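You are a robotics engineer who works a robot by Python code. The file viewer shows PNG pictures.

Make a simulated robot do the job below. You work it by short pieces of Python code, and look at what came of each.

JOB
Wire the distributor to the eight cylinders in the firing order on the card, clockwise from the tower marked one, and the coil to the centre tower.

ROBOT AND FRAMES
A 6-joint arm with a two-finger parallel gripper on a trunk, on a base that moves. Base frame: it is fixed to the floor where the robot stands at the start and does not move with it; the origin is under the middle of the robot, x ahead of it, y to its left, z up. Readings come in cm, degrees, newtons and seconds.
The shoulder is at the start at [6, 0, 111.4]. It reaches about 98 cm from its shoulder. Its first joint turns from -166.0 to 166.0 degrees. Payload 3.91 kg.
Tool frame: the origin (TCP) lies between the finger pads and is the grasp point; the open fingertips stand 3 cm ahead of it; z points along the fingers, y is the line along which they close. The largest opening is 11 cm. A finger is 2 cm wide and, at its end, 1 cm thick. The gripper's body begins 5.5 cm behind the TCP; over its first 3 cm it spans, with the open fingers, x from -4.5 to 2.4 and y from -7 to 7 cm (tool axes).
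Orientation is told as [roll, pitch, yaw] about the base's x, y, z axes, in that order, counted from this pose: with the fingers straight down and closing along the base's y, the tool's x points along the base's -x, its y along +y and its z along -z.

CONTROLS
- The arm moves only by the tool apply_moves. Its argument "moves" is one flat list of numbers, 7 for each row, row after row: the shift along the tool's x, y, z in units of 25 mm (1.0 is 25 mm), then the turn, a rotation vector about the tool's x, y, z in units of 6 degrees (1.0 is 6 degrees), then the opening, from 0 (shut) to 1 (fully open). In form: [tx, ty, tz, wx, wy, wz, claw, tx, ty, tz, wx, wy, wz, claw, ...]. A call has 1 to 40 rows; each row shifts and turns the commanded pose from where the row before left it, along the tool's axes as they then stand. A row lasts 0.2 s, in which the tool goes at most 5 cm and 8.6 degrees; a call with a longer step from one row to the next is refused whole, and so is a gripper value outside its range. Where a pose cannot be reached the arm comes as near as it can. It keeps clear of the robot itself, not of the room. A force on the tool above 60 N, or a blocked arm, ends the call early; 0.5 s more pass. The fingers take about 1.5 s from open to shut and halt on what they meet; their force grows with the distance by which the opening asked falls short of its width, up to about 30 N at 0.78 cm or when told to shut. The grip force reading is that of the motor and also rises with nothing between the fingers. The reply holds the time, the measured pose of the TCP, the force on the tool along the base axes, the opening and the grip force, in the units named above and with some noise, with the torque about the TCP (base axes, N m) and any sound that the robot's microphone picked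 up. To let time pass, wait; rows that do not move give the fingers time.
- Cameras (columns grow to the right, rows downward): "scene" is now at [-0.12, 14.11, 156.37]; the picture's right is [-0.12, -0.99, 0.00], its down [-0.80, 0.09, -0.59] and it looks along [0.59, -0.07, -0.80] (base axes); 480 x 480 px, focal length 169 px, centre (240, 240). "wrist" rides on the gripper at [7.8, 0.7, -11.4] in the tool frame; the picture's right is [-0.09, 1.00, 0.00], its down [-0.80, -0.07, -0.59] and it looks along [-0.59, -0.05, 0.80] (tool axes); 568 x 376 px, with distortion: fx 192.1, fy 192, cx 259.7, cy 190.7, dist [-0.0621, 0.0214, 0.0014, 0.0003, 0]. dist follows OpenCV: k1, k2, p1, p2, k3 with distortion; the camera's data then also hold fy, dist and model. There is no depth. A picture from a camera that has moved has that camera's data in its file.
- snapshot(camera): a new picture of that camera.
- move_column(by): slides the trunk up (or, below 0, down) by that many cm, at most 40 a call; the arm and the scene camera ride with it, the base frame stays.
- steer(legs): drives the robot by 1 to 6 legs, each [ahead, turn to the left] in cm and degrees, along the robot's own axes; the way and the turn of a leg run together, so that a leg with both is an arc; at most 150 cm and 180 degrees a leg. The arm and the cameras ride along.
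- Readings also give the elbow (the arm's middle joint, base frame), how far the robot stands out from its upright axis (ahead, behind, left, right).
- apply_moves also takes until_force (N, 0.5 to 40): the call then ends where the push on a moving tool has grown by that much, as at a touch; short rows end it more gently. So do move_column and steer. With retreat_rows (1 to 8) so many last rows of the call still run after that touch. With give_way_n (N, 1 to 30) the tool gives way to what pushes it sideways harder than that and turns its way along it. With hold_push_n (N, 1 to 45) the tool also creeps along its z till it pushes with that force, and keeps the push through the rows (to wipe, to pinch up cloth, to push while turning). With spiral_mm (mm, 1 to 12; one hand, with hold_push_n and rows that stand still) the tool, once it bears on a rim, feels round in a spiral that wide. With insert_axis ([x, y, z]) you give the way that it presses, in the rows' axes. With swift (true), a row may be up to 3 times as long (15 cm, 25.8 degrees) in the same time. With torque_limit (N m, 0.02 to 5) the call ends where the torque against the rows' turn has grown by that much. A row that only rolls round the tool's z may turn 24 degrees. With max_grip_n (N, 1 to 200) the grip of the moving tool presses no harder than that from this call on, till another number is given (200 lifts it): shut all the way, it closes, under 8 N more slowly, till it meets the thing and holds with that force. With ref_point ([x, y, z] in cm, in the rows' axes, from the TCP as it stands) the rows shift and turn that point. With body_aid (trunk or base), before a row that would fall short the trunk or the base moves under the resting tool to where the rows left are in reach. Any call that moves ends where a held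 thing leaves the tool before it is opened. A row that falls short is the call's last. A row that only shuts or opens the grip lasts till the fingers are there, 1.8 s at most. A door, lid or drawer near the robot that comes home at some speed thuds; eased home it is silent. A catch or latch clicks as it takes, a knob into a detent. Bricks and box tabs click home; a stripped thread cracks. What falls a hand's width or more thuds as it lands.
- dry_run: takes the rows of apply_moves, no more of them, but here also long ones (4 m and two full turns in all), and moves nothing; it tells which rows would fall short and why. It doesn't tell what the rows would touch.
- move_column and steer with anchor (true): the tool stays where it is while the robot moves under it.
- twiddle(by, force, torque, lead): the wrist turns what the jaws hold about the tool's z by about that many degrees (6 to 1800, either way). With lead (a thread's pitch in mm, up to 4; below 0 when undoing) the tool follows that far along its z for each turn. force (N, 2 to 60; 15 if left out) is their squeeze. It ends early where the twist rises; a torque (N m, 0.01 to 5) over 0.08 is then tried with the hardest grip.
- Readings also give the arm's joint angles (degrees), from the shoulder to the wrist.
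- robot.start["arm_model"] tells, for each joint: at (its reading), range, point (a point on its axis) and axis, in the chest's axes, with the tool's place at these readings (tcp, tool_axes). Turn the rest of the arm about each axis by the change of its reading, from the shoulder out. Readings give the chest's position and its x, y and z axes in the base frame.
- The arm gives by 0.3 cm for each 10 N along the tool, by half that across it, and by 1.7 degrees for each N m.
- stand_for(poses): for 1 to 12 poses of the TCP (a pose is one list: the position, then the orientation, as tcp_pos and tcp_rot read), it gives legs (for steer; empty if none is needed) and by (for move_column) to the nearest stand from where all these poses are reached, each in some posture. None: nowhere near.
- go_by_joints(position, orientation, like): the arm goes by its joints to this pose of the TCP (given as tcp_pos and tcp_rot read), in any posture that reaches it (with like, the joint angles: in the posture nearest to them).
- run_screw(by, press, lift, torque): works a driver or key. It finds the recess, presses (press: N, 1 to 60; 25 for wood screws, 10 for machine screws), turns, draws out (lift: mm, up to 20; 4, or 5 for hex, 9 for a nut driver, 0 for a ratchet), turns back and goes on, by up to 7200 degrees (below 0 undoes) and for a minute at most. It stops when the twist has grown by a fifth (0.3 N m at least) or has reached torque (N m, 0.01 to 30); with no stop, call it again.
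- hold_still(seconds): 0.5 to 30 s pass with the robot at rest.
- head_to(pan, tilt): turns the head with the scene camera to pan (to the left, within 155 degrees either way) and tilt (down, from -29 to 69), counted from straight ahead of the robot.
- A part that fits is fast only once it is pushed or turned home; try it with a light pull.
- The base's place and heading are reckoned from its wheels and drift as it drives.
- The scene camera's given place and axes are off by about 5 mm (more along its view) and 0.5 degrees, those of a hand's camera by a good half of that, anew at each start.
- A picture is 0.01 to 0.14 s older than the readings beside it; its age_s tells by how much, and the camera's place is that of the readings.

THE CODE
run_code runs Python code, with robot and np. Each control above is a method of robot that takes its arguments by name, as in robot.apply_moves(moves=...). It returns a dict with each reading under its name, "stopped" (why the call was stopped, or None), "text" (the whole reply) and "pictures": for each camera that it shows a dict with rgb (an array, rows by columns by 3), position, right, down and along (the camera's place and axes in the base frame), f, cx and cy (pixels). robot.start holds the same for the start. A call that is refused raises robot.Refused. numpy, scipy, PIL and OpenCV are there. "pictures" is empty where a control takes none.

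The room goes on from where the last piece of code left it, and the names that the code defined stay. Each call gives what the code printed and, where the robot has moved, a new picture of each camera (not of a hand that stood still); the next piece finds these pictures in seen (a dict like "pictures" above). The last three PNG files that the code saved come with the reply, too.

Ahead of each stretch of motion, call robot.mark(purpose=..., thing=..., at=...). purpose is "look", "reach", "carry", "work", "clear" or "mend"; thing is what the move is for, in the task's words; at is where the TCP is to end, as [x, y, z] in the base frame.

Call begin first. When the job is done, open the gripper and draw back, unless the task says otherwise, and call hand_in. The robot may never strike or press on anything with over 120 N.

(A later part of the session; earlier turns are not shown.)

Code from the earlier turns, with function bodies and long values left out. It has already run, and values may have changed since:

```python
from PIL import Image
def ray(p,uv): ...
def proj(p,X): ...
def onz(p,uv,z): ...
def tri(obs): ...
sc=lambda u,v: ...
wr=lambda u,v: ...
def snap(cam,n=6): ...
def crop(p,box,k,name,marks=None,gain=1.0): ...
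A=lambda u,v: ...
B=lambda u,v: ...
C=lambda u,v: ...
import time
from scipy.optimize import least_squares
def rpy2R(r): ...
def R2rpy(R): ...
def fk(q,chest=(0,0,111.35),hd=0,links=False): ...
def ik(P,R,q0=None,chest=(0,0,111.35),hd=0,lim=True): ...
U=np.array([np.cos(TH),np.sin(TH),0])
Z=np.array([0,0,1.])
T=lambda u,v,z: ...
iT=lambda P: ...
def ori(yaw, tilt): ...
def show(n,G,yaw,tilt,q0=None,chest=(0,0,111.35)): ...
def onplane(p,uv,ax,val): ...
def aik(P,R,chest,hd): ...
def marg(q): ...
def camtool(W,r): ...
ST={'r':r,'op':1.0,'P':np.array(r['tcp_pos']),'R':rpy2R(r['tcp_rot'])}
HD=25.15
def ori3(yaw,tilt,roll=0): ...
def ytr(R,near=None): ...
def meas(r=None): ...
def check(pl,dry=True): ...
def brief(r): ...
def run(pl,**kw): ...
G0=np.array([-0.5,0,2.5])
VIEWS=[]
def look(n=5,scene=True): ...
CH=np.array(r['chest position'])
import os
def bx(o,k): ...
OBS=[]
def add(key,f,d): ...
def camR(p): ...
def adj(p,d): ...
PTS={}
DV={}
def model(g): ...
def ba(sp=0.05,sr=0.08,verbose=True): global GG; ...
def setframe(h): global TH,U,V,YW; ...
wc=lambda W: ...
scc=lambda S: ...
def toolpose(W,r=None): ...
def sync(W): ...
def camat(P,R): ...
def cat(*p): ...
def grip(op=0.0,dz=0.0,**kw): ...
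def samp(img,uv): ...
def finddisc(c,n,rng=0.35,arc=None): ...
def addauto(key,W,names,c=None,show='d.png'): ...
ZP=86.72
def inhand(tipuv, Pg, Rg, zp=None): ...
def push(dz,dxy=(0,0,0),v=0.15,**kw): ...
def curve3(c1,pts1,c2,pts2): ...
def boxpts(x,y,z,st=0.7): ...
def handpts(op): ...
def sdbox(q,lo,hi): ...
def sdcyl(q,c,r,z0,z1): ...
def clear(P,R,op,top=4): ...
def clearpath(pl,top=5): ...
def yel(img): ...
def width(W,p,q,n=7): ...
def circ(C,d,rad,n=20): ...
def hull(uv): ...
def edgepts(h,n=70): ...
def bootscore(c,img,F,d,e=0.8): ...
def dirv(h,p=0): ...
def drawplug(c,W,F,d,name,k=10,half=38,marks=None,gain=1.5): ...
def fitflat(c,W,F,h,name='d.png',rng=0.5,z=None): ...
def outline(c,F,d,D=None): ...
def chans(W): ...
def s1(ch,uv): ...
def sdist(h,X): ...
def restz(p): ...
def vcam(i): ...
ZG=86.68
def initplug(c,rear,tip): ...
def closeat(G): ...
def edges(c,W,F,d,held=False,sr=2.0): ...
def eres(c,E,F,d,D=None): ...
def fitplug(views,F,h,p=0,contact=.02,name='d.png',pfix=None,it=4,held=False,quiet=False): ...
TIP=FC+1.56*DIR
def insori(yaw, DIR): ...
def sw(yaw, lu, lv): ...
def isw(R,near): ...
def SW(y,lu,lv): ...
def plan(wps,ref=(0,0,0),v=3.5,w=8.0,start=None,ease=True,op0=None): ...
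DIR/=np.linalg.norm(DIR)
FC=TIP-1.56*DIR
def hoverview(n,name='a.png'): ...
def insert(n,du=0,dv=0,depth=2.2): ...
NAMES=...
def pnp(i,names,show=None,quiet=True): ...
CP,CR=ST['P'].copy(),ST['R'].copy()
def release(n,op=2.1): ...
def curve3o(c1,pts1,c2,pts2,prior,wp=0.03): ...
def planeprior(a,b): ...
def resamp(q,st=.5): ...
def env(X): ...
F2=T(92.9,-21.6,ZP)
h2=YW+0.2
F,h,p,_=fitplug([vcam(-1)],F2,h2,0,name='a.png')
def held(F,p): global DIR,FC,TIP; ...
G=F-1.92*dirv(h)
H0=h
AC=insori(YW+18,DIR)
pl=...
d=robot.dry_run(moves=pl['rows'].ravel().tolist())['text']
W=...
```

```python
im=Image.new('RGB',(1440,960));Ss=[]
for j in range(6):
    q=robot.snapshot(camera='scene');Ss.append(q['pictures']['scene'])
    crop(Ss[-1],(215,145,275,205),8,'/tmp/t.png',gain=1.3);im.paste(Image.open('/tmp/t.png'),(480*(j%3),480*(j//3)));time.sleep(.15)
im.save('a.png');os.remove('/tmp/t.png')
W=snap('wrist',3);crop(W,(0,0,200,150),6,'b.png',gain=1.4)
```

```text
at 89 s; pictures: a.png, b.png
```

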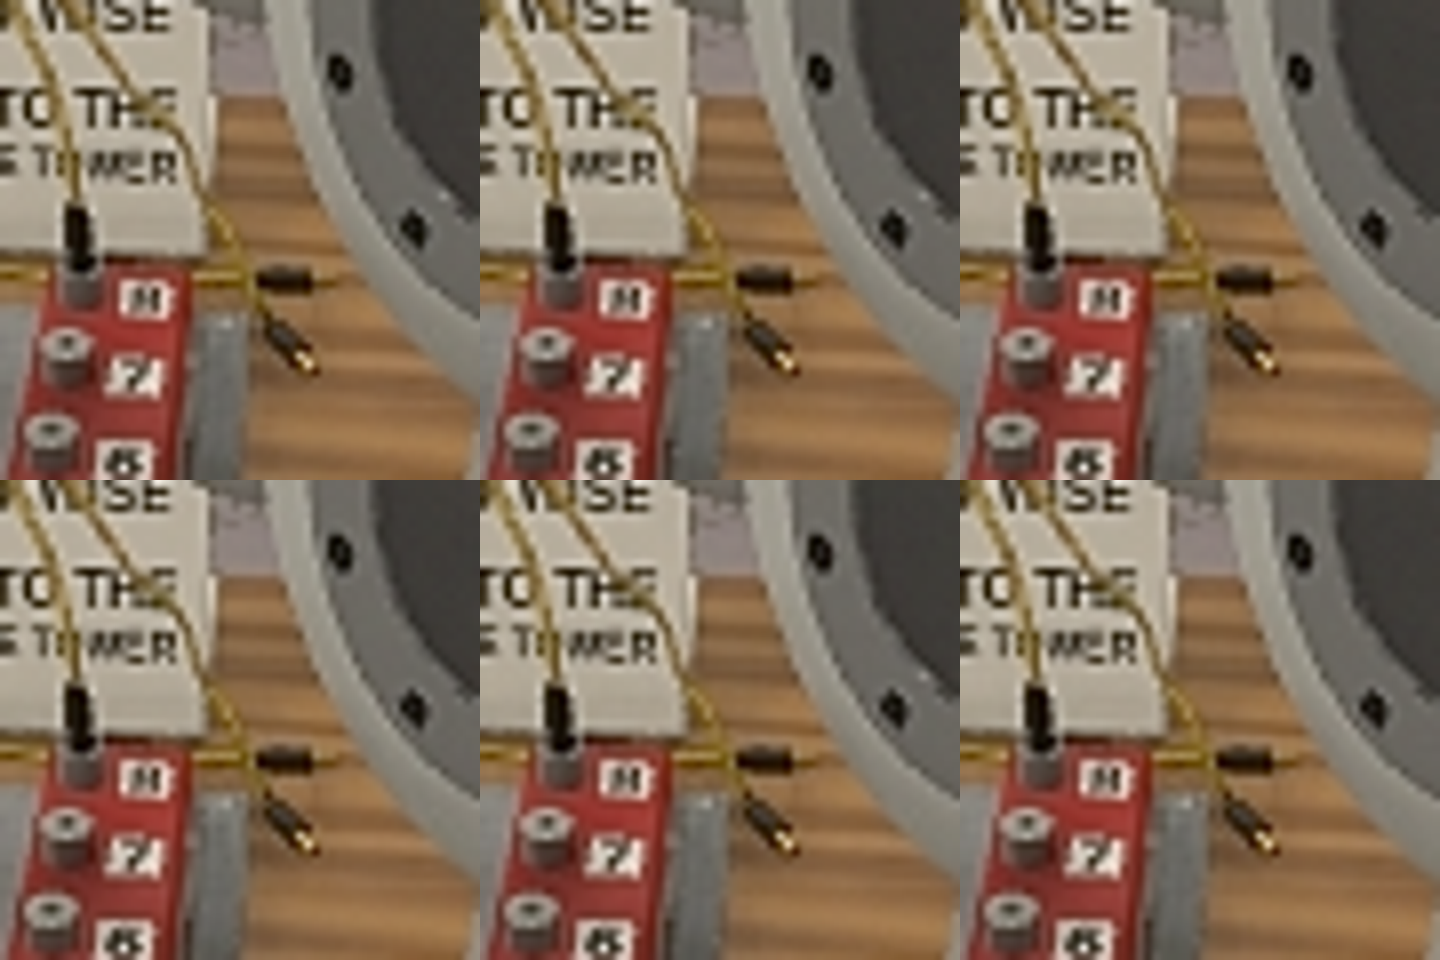

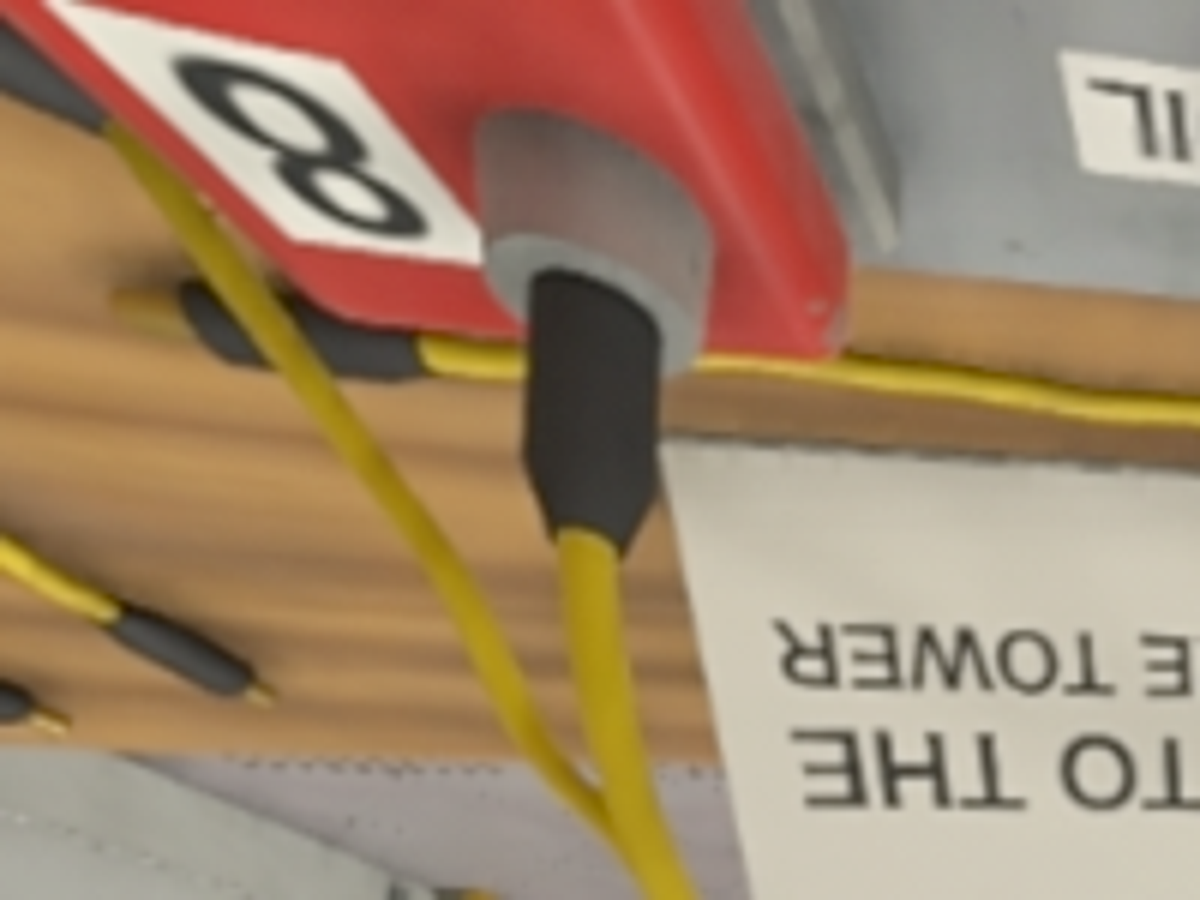

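```python
S=snap('scene',10);W=snap('wrist',6);VIEWS[-1]['W']=W;VIEWS[-1]['S']=S
cw,cs=camat(ST['P'],ST['R']),scc(S)
crop(S,(190,125,270,200),14,'a.png',gain=1.3);crop(W,(0,0,330,240),4,'b.png',gain=1.3)
print('rear',iT(tri([(cw,(112/6,130/6)),(cs,(215+265/8,145+320/8))])[0]),tri([(cw,(112/6,130/6)),(cs,(215+265/8,145+320/8))])[1])
print('tip on table',iT(onz(cs,(215+316/8,145+372/8),86.3)))
```

```text
rear [ 71.29 -11.36  87.46] [0.02, 0.02]
tip on table [ 68.27 -14.38  86.3 ]
at 94 s; pictures: a.png, b.png
```

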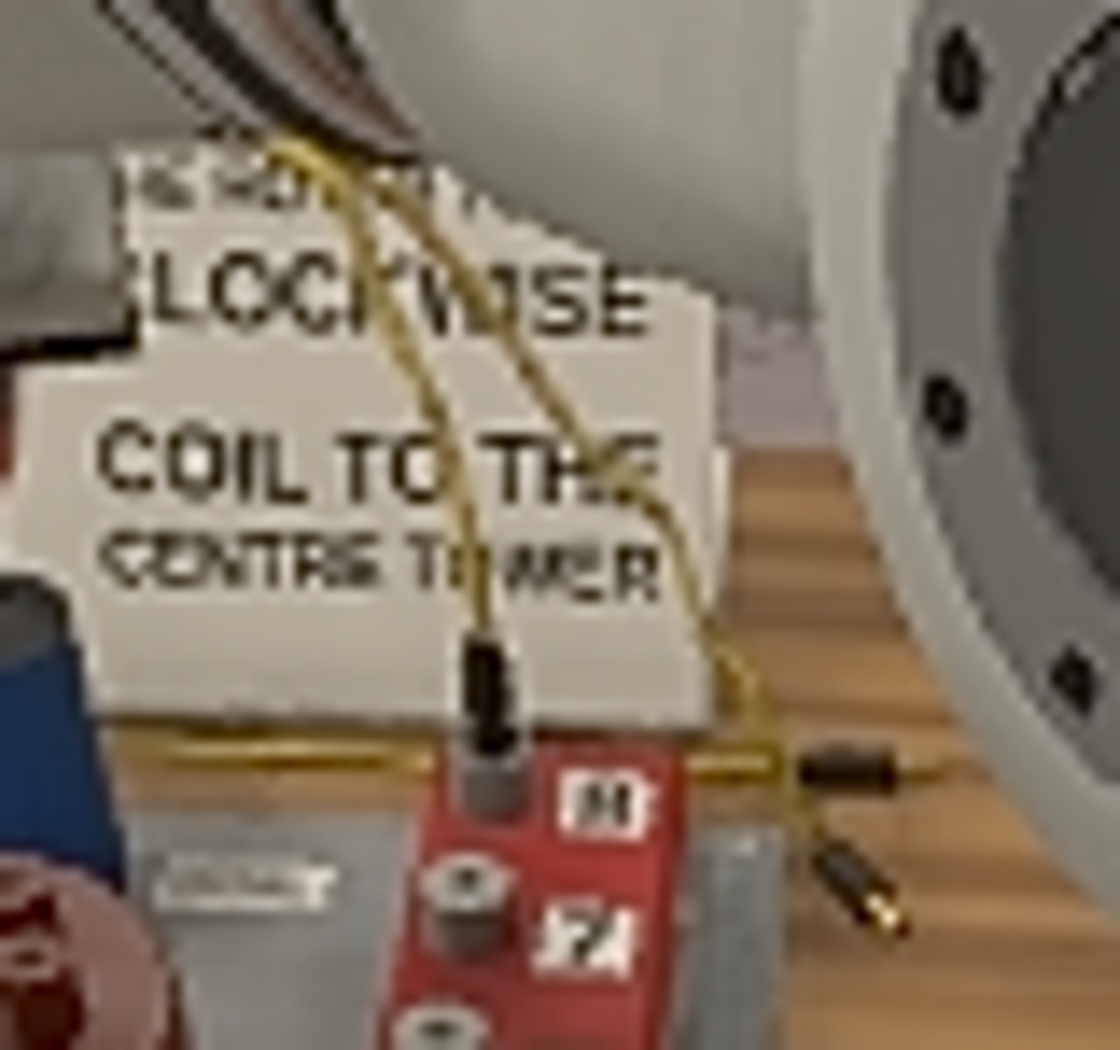

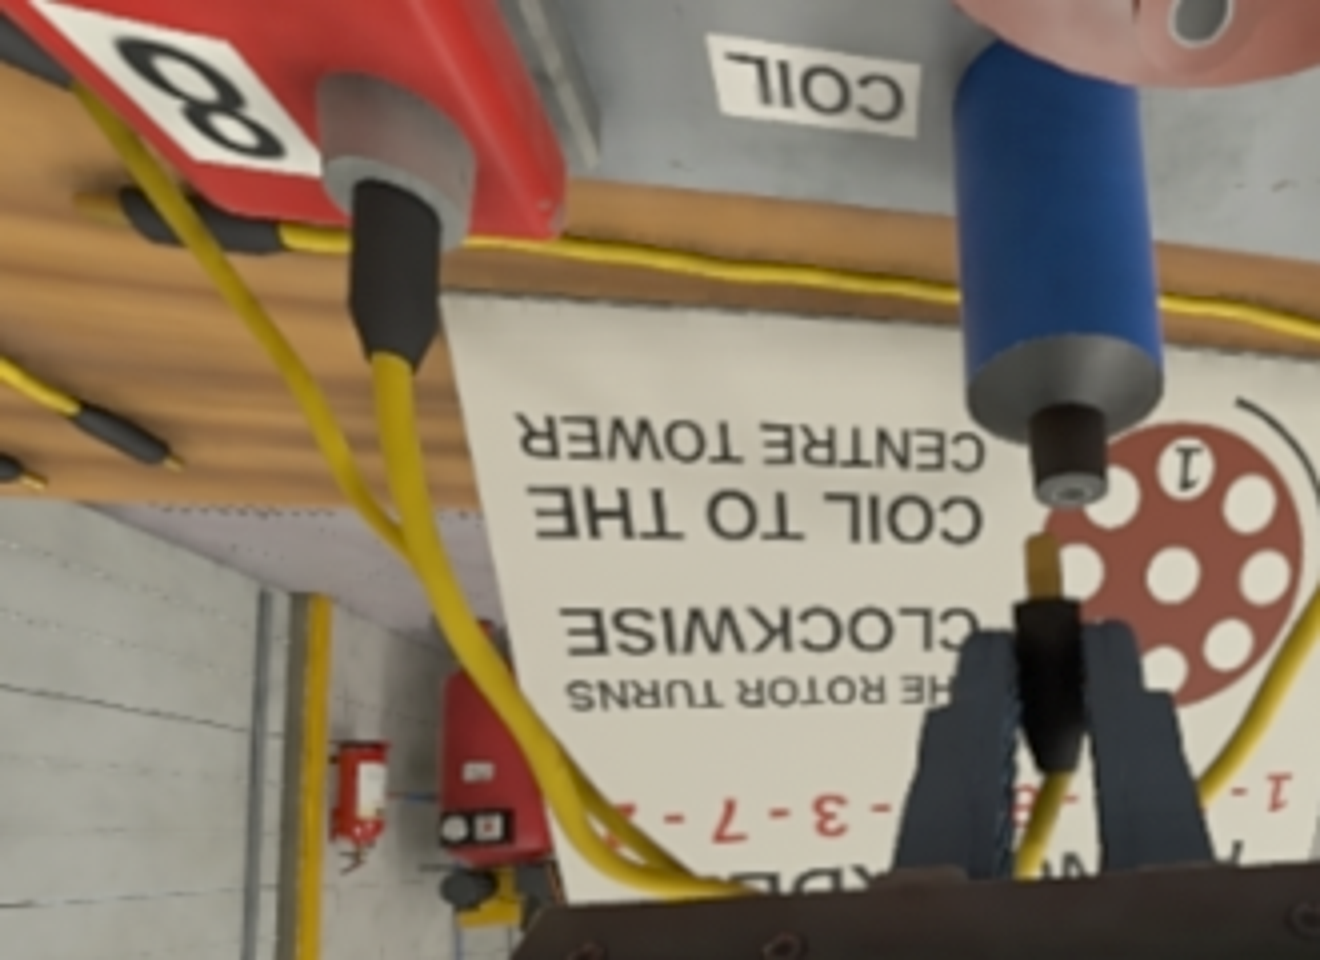

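```python
addauto('w27',W,['T5','c4','c3','coil'],show='d.png')
ba()
v=VIEWS[-1];ST['P'],ST['R']=toolpose(adj(W,DV['w27']))
pl=plan([(PTS['coil']+[0,0,1.6]-.5*U,(AC[0],54)),(PTS['coil']+[0,0,0.5],AC)],ref=TIP,v=1.8,w=5);check(pl,False);clearpath(pl)
r=run(pl);W,S=look(scene=False);sync(W);hoverview('coil')
```

```text
w27 T5 [300.4    3.67] shift [-0.68  2.29] q 54
w27 c4 [390.5   83.61] shift [-0.97  1.49] q 93
w27 c3 [455.02  35.71] shift [-1.49  2.07] q 115
w27 coil [273.17 123.73] shift [4.84 1.65] q 49
S1 rms 0.18 max 0.62 coil [-0.   -0.   -0.    0.01 -0.    0.01]
W1 rms 0.28 max 0.84 coil [ 0.01  0.   -0.    0.02  0.01  0.01]
s1 rms 0.17 max 0.51 coil [ 0.    0.   -0.   -0.    0.01  0.  ]
w0 rms 0.13 max 0.37 T7 [-0.   -0.01 -0.03 -0.01  0.07 -0.06]
w1 rms 0.05 max 0.09 c5 [-0.03  0.01 -0.01 -0.02 -0.01 -0.  ]
w19 rms 0.07 max 0.16 c7 [-0.04  0.04  0.03 -0.03 -0.03  0.03]
w27 rms 0.79 max 2.19 coil [ 0.   -0.04 -0.04  0.1   0.02  0.  ]
w5 rms 0.35 max 1.27 coil [ 0.03 -0.01  0.03 -0.03 -0.05 -0.  ]
w6 rms 0.06 max 0.10 c8 [ 0.04 -0.04 -0.01  0.03  0.02  0.01]
fing [ 0.3  -0.26  0.22  0.23 -0.14 -0.02 -0.4  -0.03 -0.3   0.68  0.13 -0.13] [-0.03 -0.19  0.07]
w [-0.34 -0.06  0.01  0.06  0.2  -0.13] +- [0.03 0.05 0.04 0.07 0.07 0.06]
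s [ 0.43 -0.   -0.18  0.28  0.37  0.49]
G [49.42 26.85 14.58  4.4  94.96  0.07 95.76 -7.59  6.39 15.29 93.98  0.  ] 
+- [0.04 0.04 0.08 0.01 0.05 0.1  0.06 0.02 0.01 0.03 0.05 0.02]
bR [42.78  1.61 87.34] [41.8  -9.23 87.34]
coil [62.89 30.77 98.82] [68.62 13.93 98.82]
5 rows; q min [-31.  10.  98. -56.  22.  51.] max [-30.  15. 100. -38.  31.  67.] maxstep [0. 2. 1. 6. 3. 5.]
clear [(0.04, 'finger', 'a8', 2), (0.65, 'tip', 'a8', 1), (1.15, 'body', 'a8', 4), (2.54, 'tip', 'coil', 4), (4.36, 'tip', 'coilbody', 4)]
t 98.0 tcp [ 60.7   29.54 103.87] uvz [ 66.19  13.29 103.87] ytr [32.7 55.2 -0.1] F [-0.2, 0.1, 0.0] Tq [0.01, 0.03, -0.06] op 1.31 grip 30.1 stop None
   ["joints allow a turn about the tool's z of: [100.0, -240.0]"]
   err [-0.17 -0.02  0.03] [ 0.01 -0.22  0.14] q [-30.0, 14.4, 0.0, 100.0, -56.9, 22.2, 68.1]
view 28
tip - socket [-0.04  0.05  0.59]
at 99 s; pictures: scene, wrist, t.png, d.png, a.png
```

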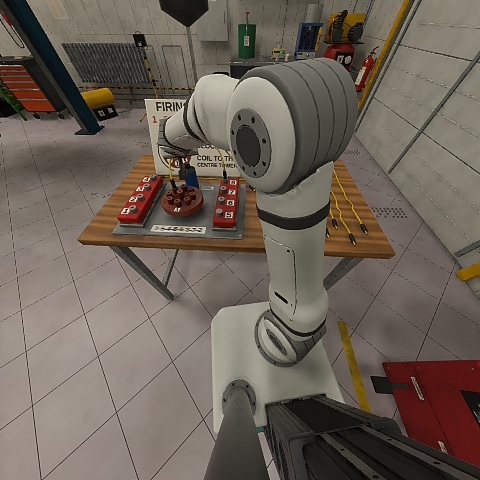

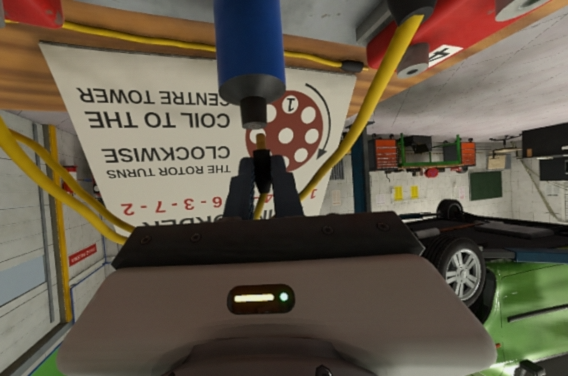

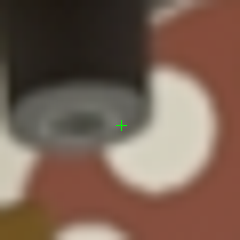

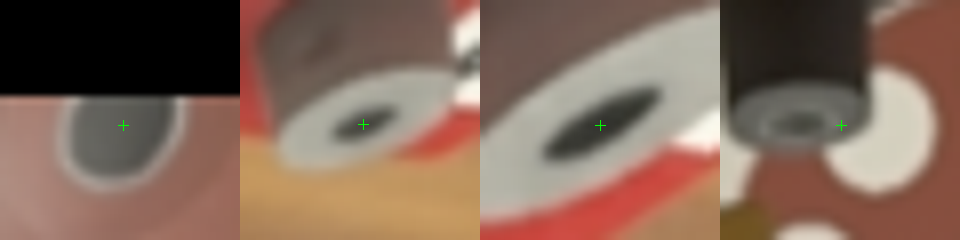

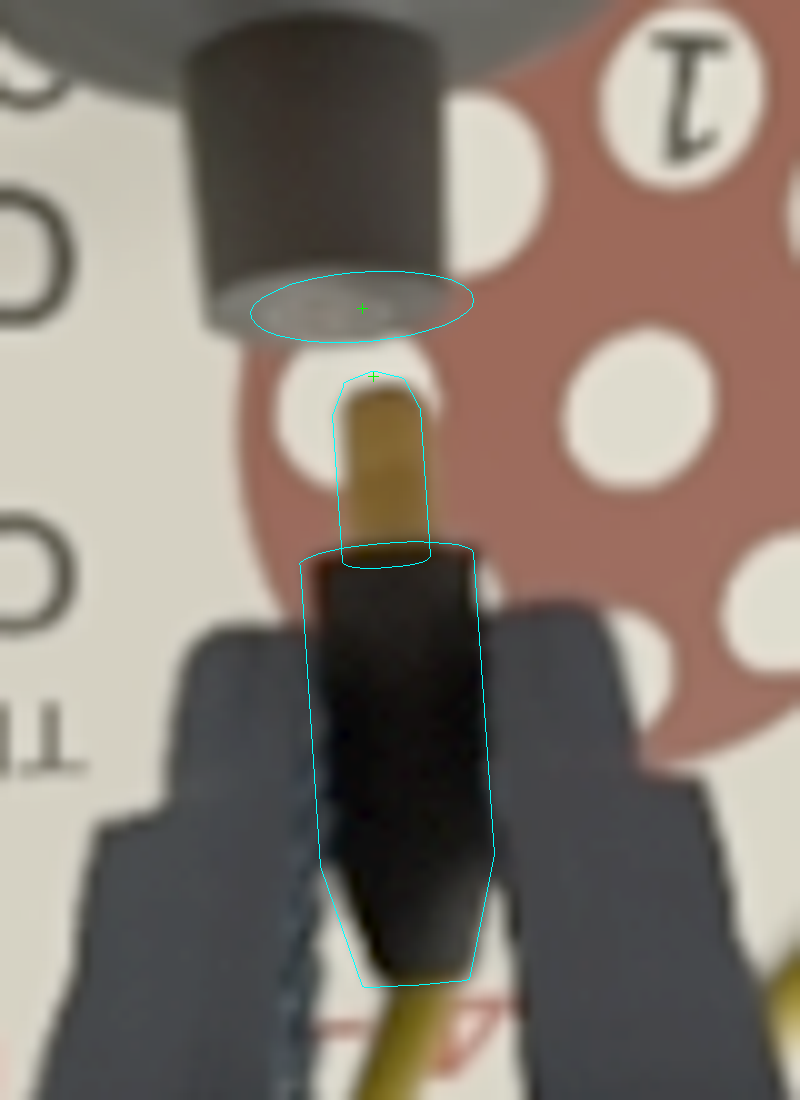

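```python
OBS[:]=[o for o in OBS if not(o[0]=='w27' and o[1]=='T5')]
add('w27',lambda u,v:(u,v),dict(coil=(268.0,123.5)))
addauto('w28',W,['c4'],show=None);add('w28',lambda u,v:(u,v),dict(coil=(255.0,125.6)))
ba()
ST['P'],ST['R']=toolpose(adj(W,DV['w28']));TIP[1]=0.02;FC[1]=0.02
hoverview('coil')
```

```text
w28 c4 [412.31  71.98] shift [-0.14  0.99] q 100
S1 rms 0.15 max 0.41 coil [ 0.   -0.    0.    0.02  0.    0.01]
W1 rms 0.18 max 0.35 coil [ 0.01  0.01  0.   -0.    0.01  0.01]
s1 rms 0.14 max 0.44 T3 [ 0.    0.   -0.   -0.01  0.01  0.  ]
w0 rms 0.13 max 0.37 T7 [-0.   -0.01 -0.03 -0.01  0.07 -0.05]
w1 rms 0.06 max 0.11 c5 [-0.03  0.01 -0.01 -0.02 -0.01 -0.  ]
w19 rms 0.07 max 0.18 c7 [-0.03  0.05  0.03 -0.04 -0.05  0.04]
w27 rms 0.13 max 0.18 c4 [ 0.03 -0.06 -0.02  0.06  0.03  0.  ]
w28 rms 0.11 max 0.18 c4 [-0.01 -0.02 -0.03  0.03  0.01 -0.04]
w5 rms 0.07 max 0.15 c8 [ 0.02  0.01  0.03 -0.01 -0.06  0.03]
w6 rms 0.05 max 0.09 c8 [ 0.04 -0.03 -0.01  0.02  0.02  0.01]
fing [ 0.31 -0.28  0.22  0.21 -0.15  0.01 -0.41 -0.01 -0.31  0.67  0.15 -0.12] [-0.03 -0.19  0.08]
w [-0.35 -0.05  0.    0.07  0.2  -0.15] +- [0.03 0.05 0.04 0.07 0.07 0.06]
s [ 0.39 -0.09 -0.23  0.19  0.41  0.55]
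G [49.41 26.85 14.57  4.4  94.98  0.07 95.78 -7.59  6.39 15.29 94.   -0.  ] 
+- [0.04 0.04 0.07 0.01 0.05 0.1  0.05 0.02 0.01 0.03 0.05 0.02]
bR [42.77  1.61 87.34] [41.79 -9.23 87.34]
coil [62.69 30.3  98.97] [68.3  13.52 98.97]
tip - socket [0.35 0.53 0.47]
at 99 s; pictures: a.png
```

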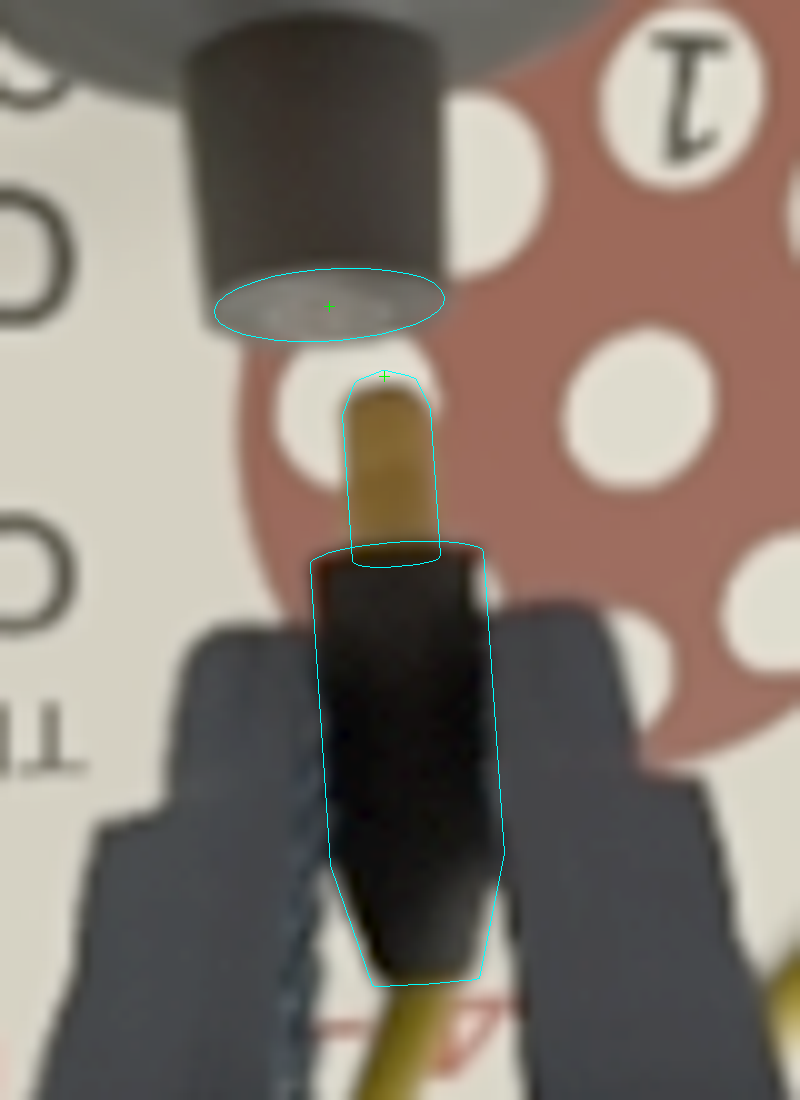

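```python
def insert(n,da=0.1,dl=0,depth=2.2):
    global CP,CR
    a=ytr(ST['R'],ST['yaw']);X=PTS[n]+da*dirv(a[0])+dl*dirv(a[0]+90)
    robot.mark(purpose='work',thing='press the plug home in '+NAMES[n],at=(X-1.56*Z-ST['R']@TIP).tolist())
    p1=plan([(X+[0,0,0.25],a)],ref=TIP,v=0.35,ease=False);p2=plan([(X+[0,0,-0.85],a)],ref=TIP,v=0.22,ease=False,start=p1['ps'][-1])
    r=run(cat(p1,p2),until_force=9)
    P,R=meas(r);dz=(P+R@TIP-PTS[n])[2];print('tip',iT(P+R@TIP-PTS[n]))
    if r['stopped'] and dz>-0.45: return r,False
    t0=ST['P']+ST['R']@TIP
    r=run(plan([(np.r_[t0[:2],X[2]-depth],a)],ref=TIP,v=0.22,ease=False),until_force=28)
    P,R=meas(r);print('tip',iT(P+R@TIP-PTS[n]));CP,CR=ST['P'].copy(),ST['R'].copy()
    return r,'snap' in r['text']
r,ok=insert('coil');print(ok)
W,S=look();sync(W);hoverview('coil');crop(S,(130,110,330,260),7,'b.png',gain=1.3)
```

```text
t 101.1 tcp [ 60.75  29.16 103.09] uvz [ 66.14  12.91 103.09] ytr [32.6 55.5  0.1] F [1.8, 0.0, 0.3] Tq [0.02, -0.04, -0.01] op 1.31 grip 30.2 stop stopped in row 7: the force on the tool changed by as much as was asked; the commanded pose now lies on the row's line, as far along as the tool got
   ["joints allow a turn about the tool's z of: [100.0, -240.0]", "stopped in row 7: the force on the tool changed by as much as was asked; the commanded pose now lies on the row's line, as far along as the tool got"]
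   err [0. 0. 0.] [0. 0. 0.] q [-29.7, 14.0, 0.0, 102.0, -60.9, 21.0, 72.3]
tip [ 0.11  0.14 -0.38]
False
view 29
tip - socket [ 0.19  0.1  -0.29]
at 101 s; pictures: scene, wrist, a.png, b.png
```

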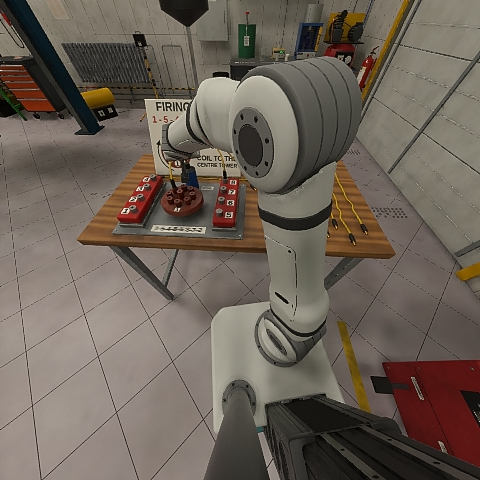

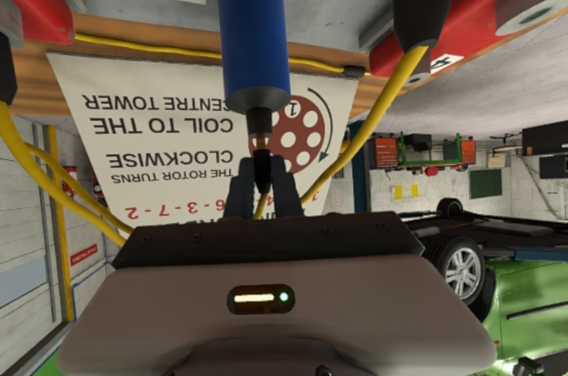

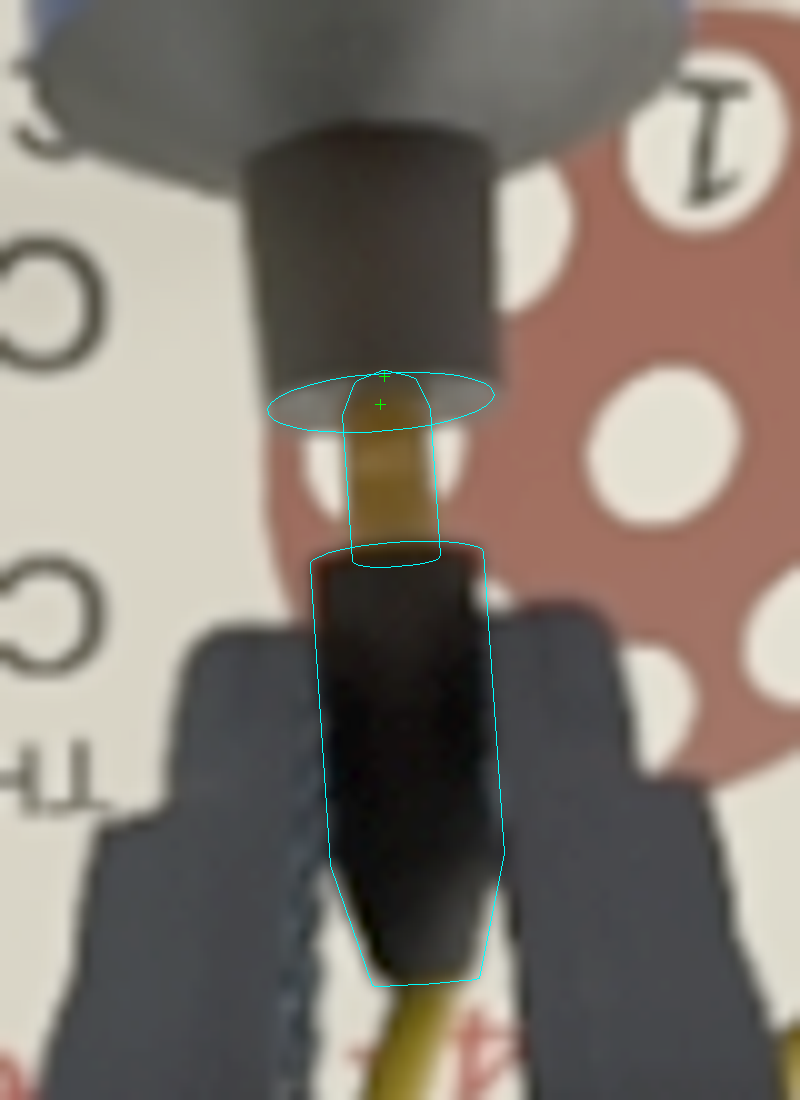

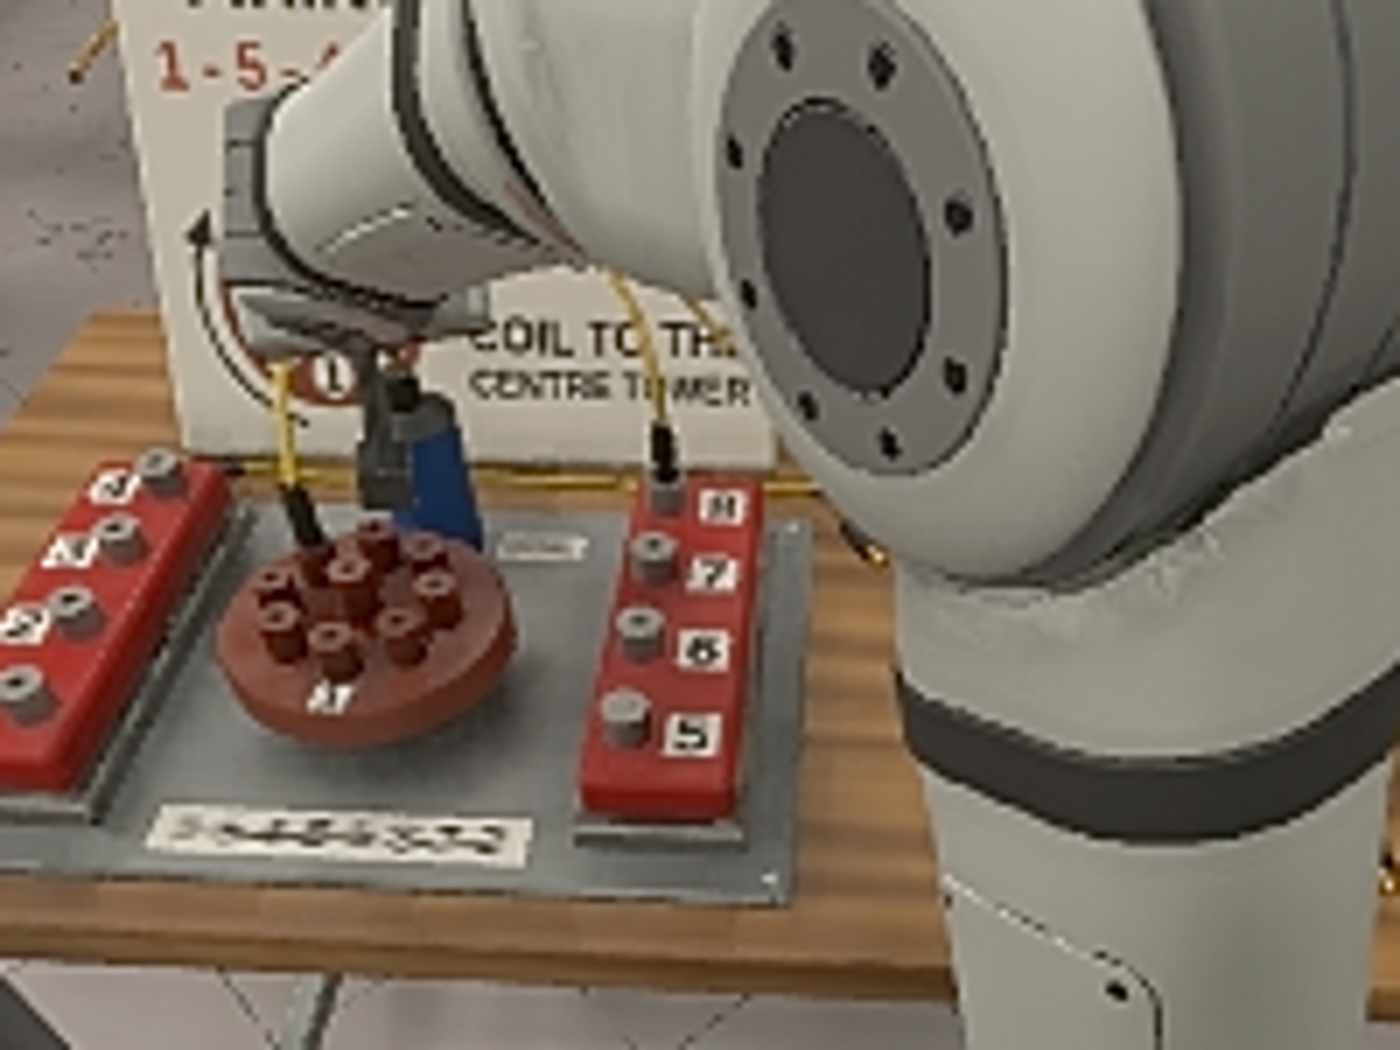

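```python
def spiral(mm=2,force=20):
    global CP,CR
    ax=ST['R'].T@np.array([0,0,-1.])
    r=run(dict(rows=np.array([[0,0,0,0,0,0,0.]]*2),ps=[(ST['P'],ST['R'])]*2,yaw=ST['yaw']),hold_push_n=force,spiral_mm=mm,insert_axis=ax.round(4).tolist())
    CP,CR=ST['P'].copy(),ST['R'].copy();return r
r=spiral();print(r['text'])
W,S=look(scene=False);sync(W);hoverview('coil')
```

```text
t 104.1 tcp [ 60.46  29.04 101.99] uvz [ 65.83  12.86 101.99] ytr [32.6 58.8  0.3] F [-1.3, -3.1, 3.8] Tq [-0.07, 0.06, -0.07] op 1.32 grip 29.9 stop stopped in row 2: it sank and bears again, or is held from two sides; the commanded pose is now the measured one
   ['mean force: [1.24, 0.37, 8.22]', "joints allow a turn about the tool's z of: [80.0, -260.0]", 'the tool went since the first touch: [-0.1, -0.07, -0.94]', 'stopped in row 2: it sank and bears again, or is held from two sides; the commanded pose is now the measured one']
   err [0. 0. 0.] [0. 0. 0.] q [-30.0, 14.2, 0.0, 105.1, -78.5, 19.4, 90.2]
t: 104.1
tcp_pos: [60.46, 29.04, 101.99]
tcp_rot: [0.5, -58.8, 32.2]
ft_force: [-1.3, -3.1, 3.8]
mean force: [1.24, 0.37, 8.22]
wrist_torque: [-0.07, 0.06, -0.07]
opening: 1.32
grip_force: 29.9
joint angles: [-30.0, 14.2, 0.0, 105.1, -78.5, 19.4, 90.2]
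elbow: [26.7, -8.7, 127.48]
joints allow a turn about the tool's z of: [80.0, -260.0]
the tool went since the first touch: [-0.1, -0.07, -0.94]
trunk travel left (down, up): [-32.1, 28.9]
robot x, y, heading: [13.39, -22.2, 25.4]
stands out: [67.8, 26.0, 31.2, 26.3]
chest position: [13.22, -22.12, 89.54]
chest axes: [[0.9051, 0.4251, 0.0004], [-0.4251, 0.9051, 0.0002], [-0.0003, -0.0004, 1.0]]
head pan, tilt: [-6.8, 53.5]
stopped in row 2: it sank and bears again, or is held from two sides; the commanded pose is now the measured one
view 30
tip - socket [ 0.14  0.13 -1.22]
at 104 s; pictures: scene, wrist, a.png
```

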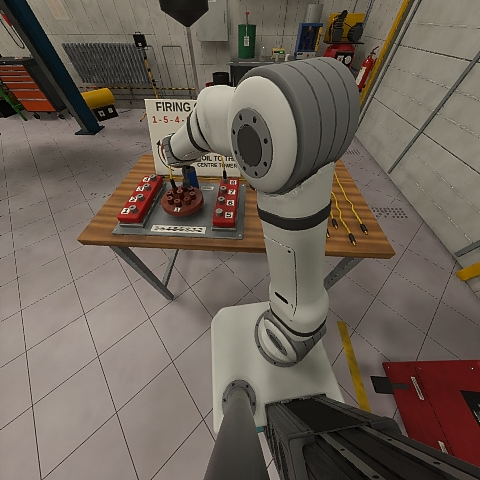

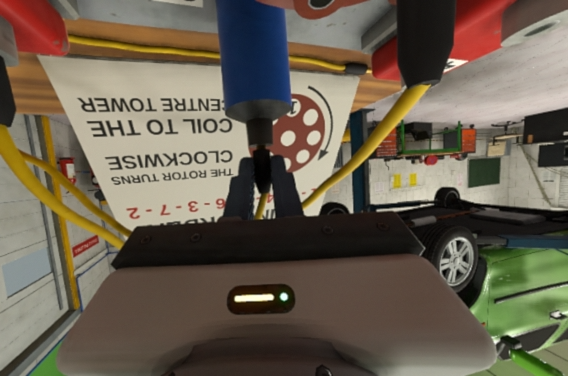

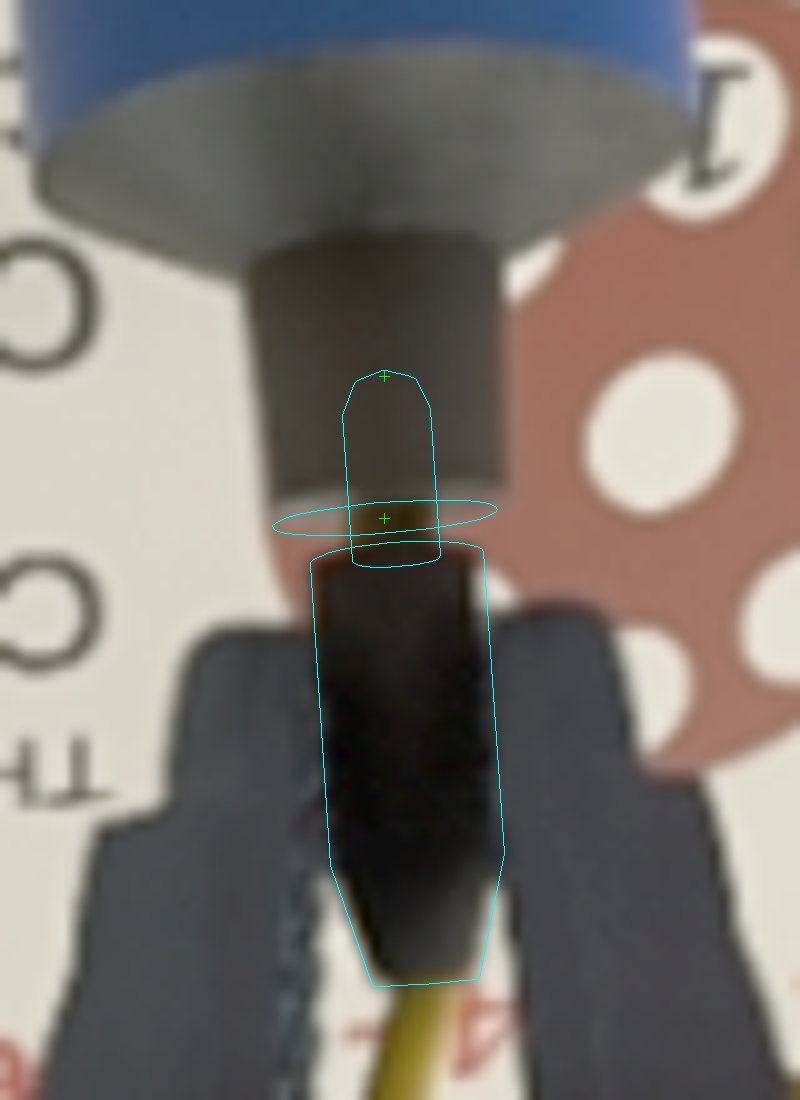

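```python
MID=TIP-0.6*DIR;m0=ST['P']+ST['R']@MID
p1=plan([(m0+[0,0,-.05],(AC[0],55.5,0))],ref=MID,w=2,ease=False)
p2=plan([(m0+[0,0,-1.05],(AC[0],55.2,0))],ref=MID,v=.2,ease=False,start=p1['ps'][-1])
r=run(cat(p1,p2),until_force=30);CP,CR=ST['P'].copy(),ST['R'].copy()
W,S=look(scene=False);sync(W);hoverview('coil')
```

```text
t 105.9 tcp [ 60.67  29.13 101.86] uvz [ 66.05  12.9  101.86] ytr [32.5 56.3  0. ] F [0.2, -2.9, 11.9] Tq [0.11, -0.22, -0.06] op 1.32 grip 30.1 stop None
   ["joints allow a turn about the tool's z of: [90.0, -250.0]", 'heard: snap']
   err [-0.1  -0.02  0.65] [ 0.59 -0.93 -0.1 ] q [-29.8, 14.9, 0.0, 103.4, -68.9, 20.0, 80.6]
view 31
tip - socket [ 0.16  0.12 -1.52]
at 106 s; pictures: scene, wrist, a.png
```

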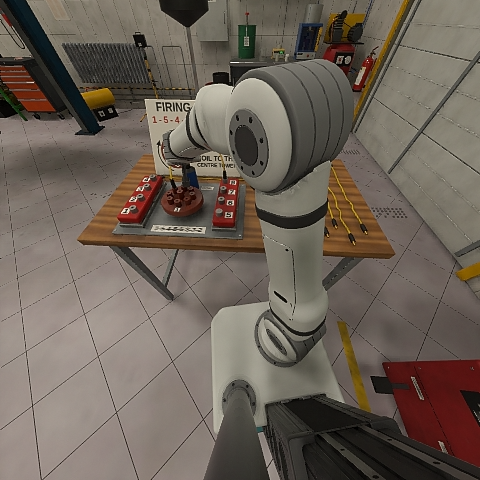

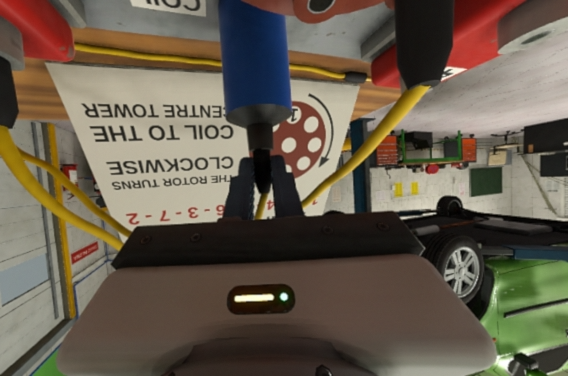

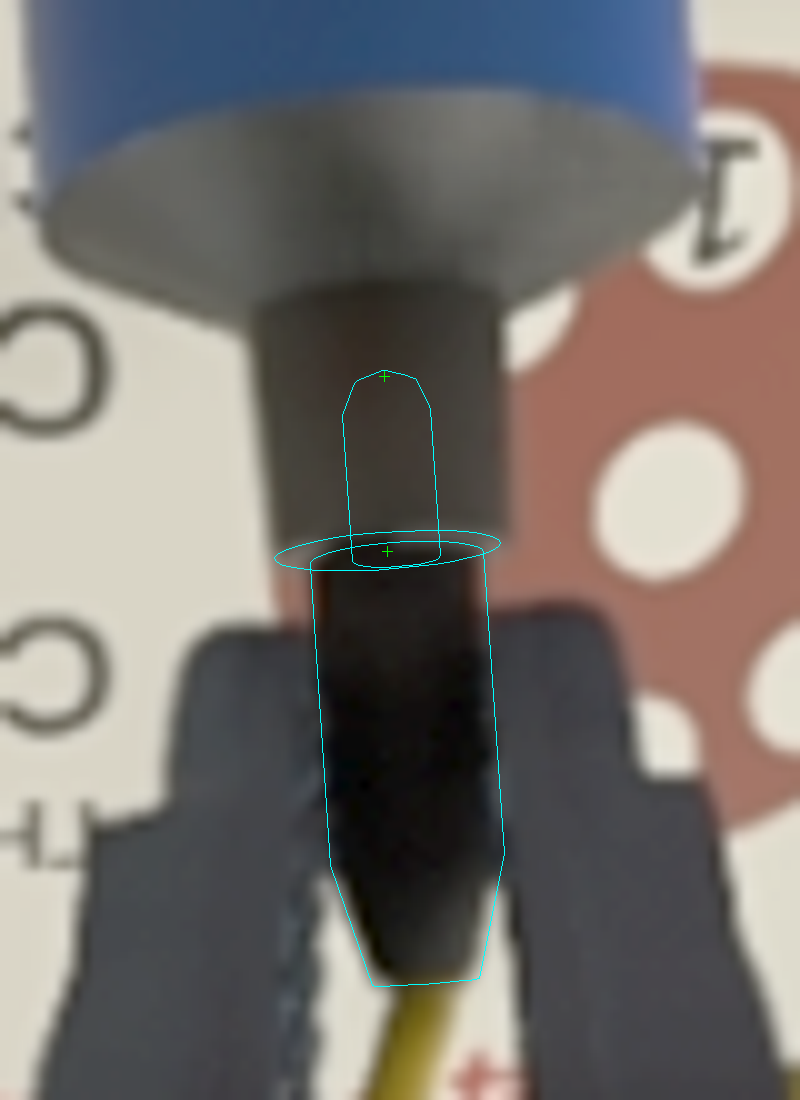

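```python
release('coil',2.3)
g=ST['P']+ST['R']@G0
robot.mark(purpose='reach',thing='free plug of the coil lead',at=T(71,-12,89).tolist())
pl=plan([(g-5*ST['R'][:,2],(AC[0],54),2.4),(T(55,2,107),(38,40),2.8),(T(55,-12,106),(46,15),3),(T(62,-18,99),(54,-10),3.0)],ref=G0,v=4);check(pl,False);clearpath(pl)
r=run(pl);W,S=look();sync(W)
crop(S,(130,110,330,260),7,'b.png',gain=1.3)
crop(W,(100,0,568,280),3,'c.png',gain=1.2)
```

```text
t 106.8 tcp [ 60.78  29.24 101.5 ] uvz [ 66.19  12.98 101.5 ] ytr [32.4 55.3  0.2] F [-0.8, -0.6, 0.3] Tq [-0.02, 0.04, -0.02] op 2.27 grip 0.1 stop None
   ["joints allow a turn about the tool's z of: [90.0, -250.0]"]
   err [ 0.01  0.09 -0.26] [ 0.2   0.01 -0.15] q [-29.7, 15.1, 0.0, 102.7, -64.6, 20.2, 76.5]
14 rows; q min [-32. -11.  86. -62.  21. -30.] max [  2.  17. 113.   5.  85.  74.] maxstep [ 6.  7.  5. 12.  9. 15.]
clear [(0.45, 'tip', 'plug coil', 0), (0.72, 'finger', 'a8', 0), (1.12, 'tip', 'lead coil', 0), (1.53, 'tip', 'a8', 1), (1.64, 'tip', 'coil', 0)]
t 110.0 tcp [ 64.67  -1.89 101.74] uvz [ 62.11 -18.13 101.74] ytr [ 54.3 -10.2   0. ] F [0.0, -0.7, -0.3] Tq [0.0, -0.02, -0.02] op 2.94 grip 0.1 stop None
   ["joints allow a turn about the tool's z of: [200.0, -140.0]"]
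   err [ 0.17 -0.05  0.19] [-0.16  0.12  0.3 ] q [1.9, 17.4, 0.0, 85.9, -5.3, 85.5, -30.2]
view 32
at 110 s; pictures: scene, wrist, b.png, c.png
```

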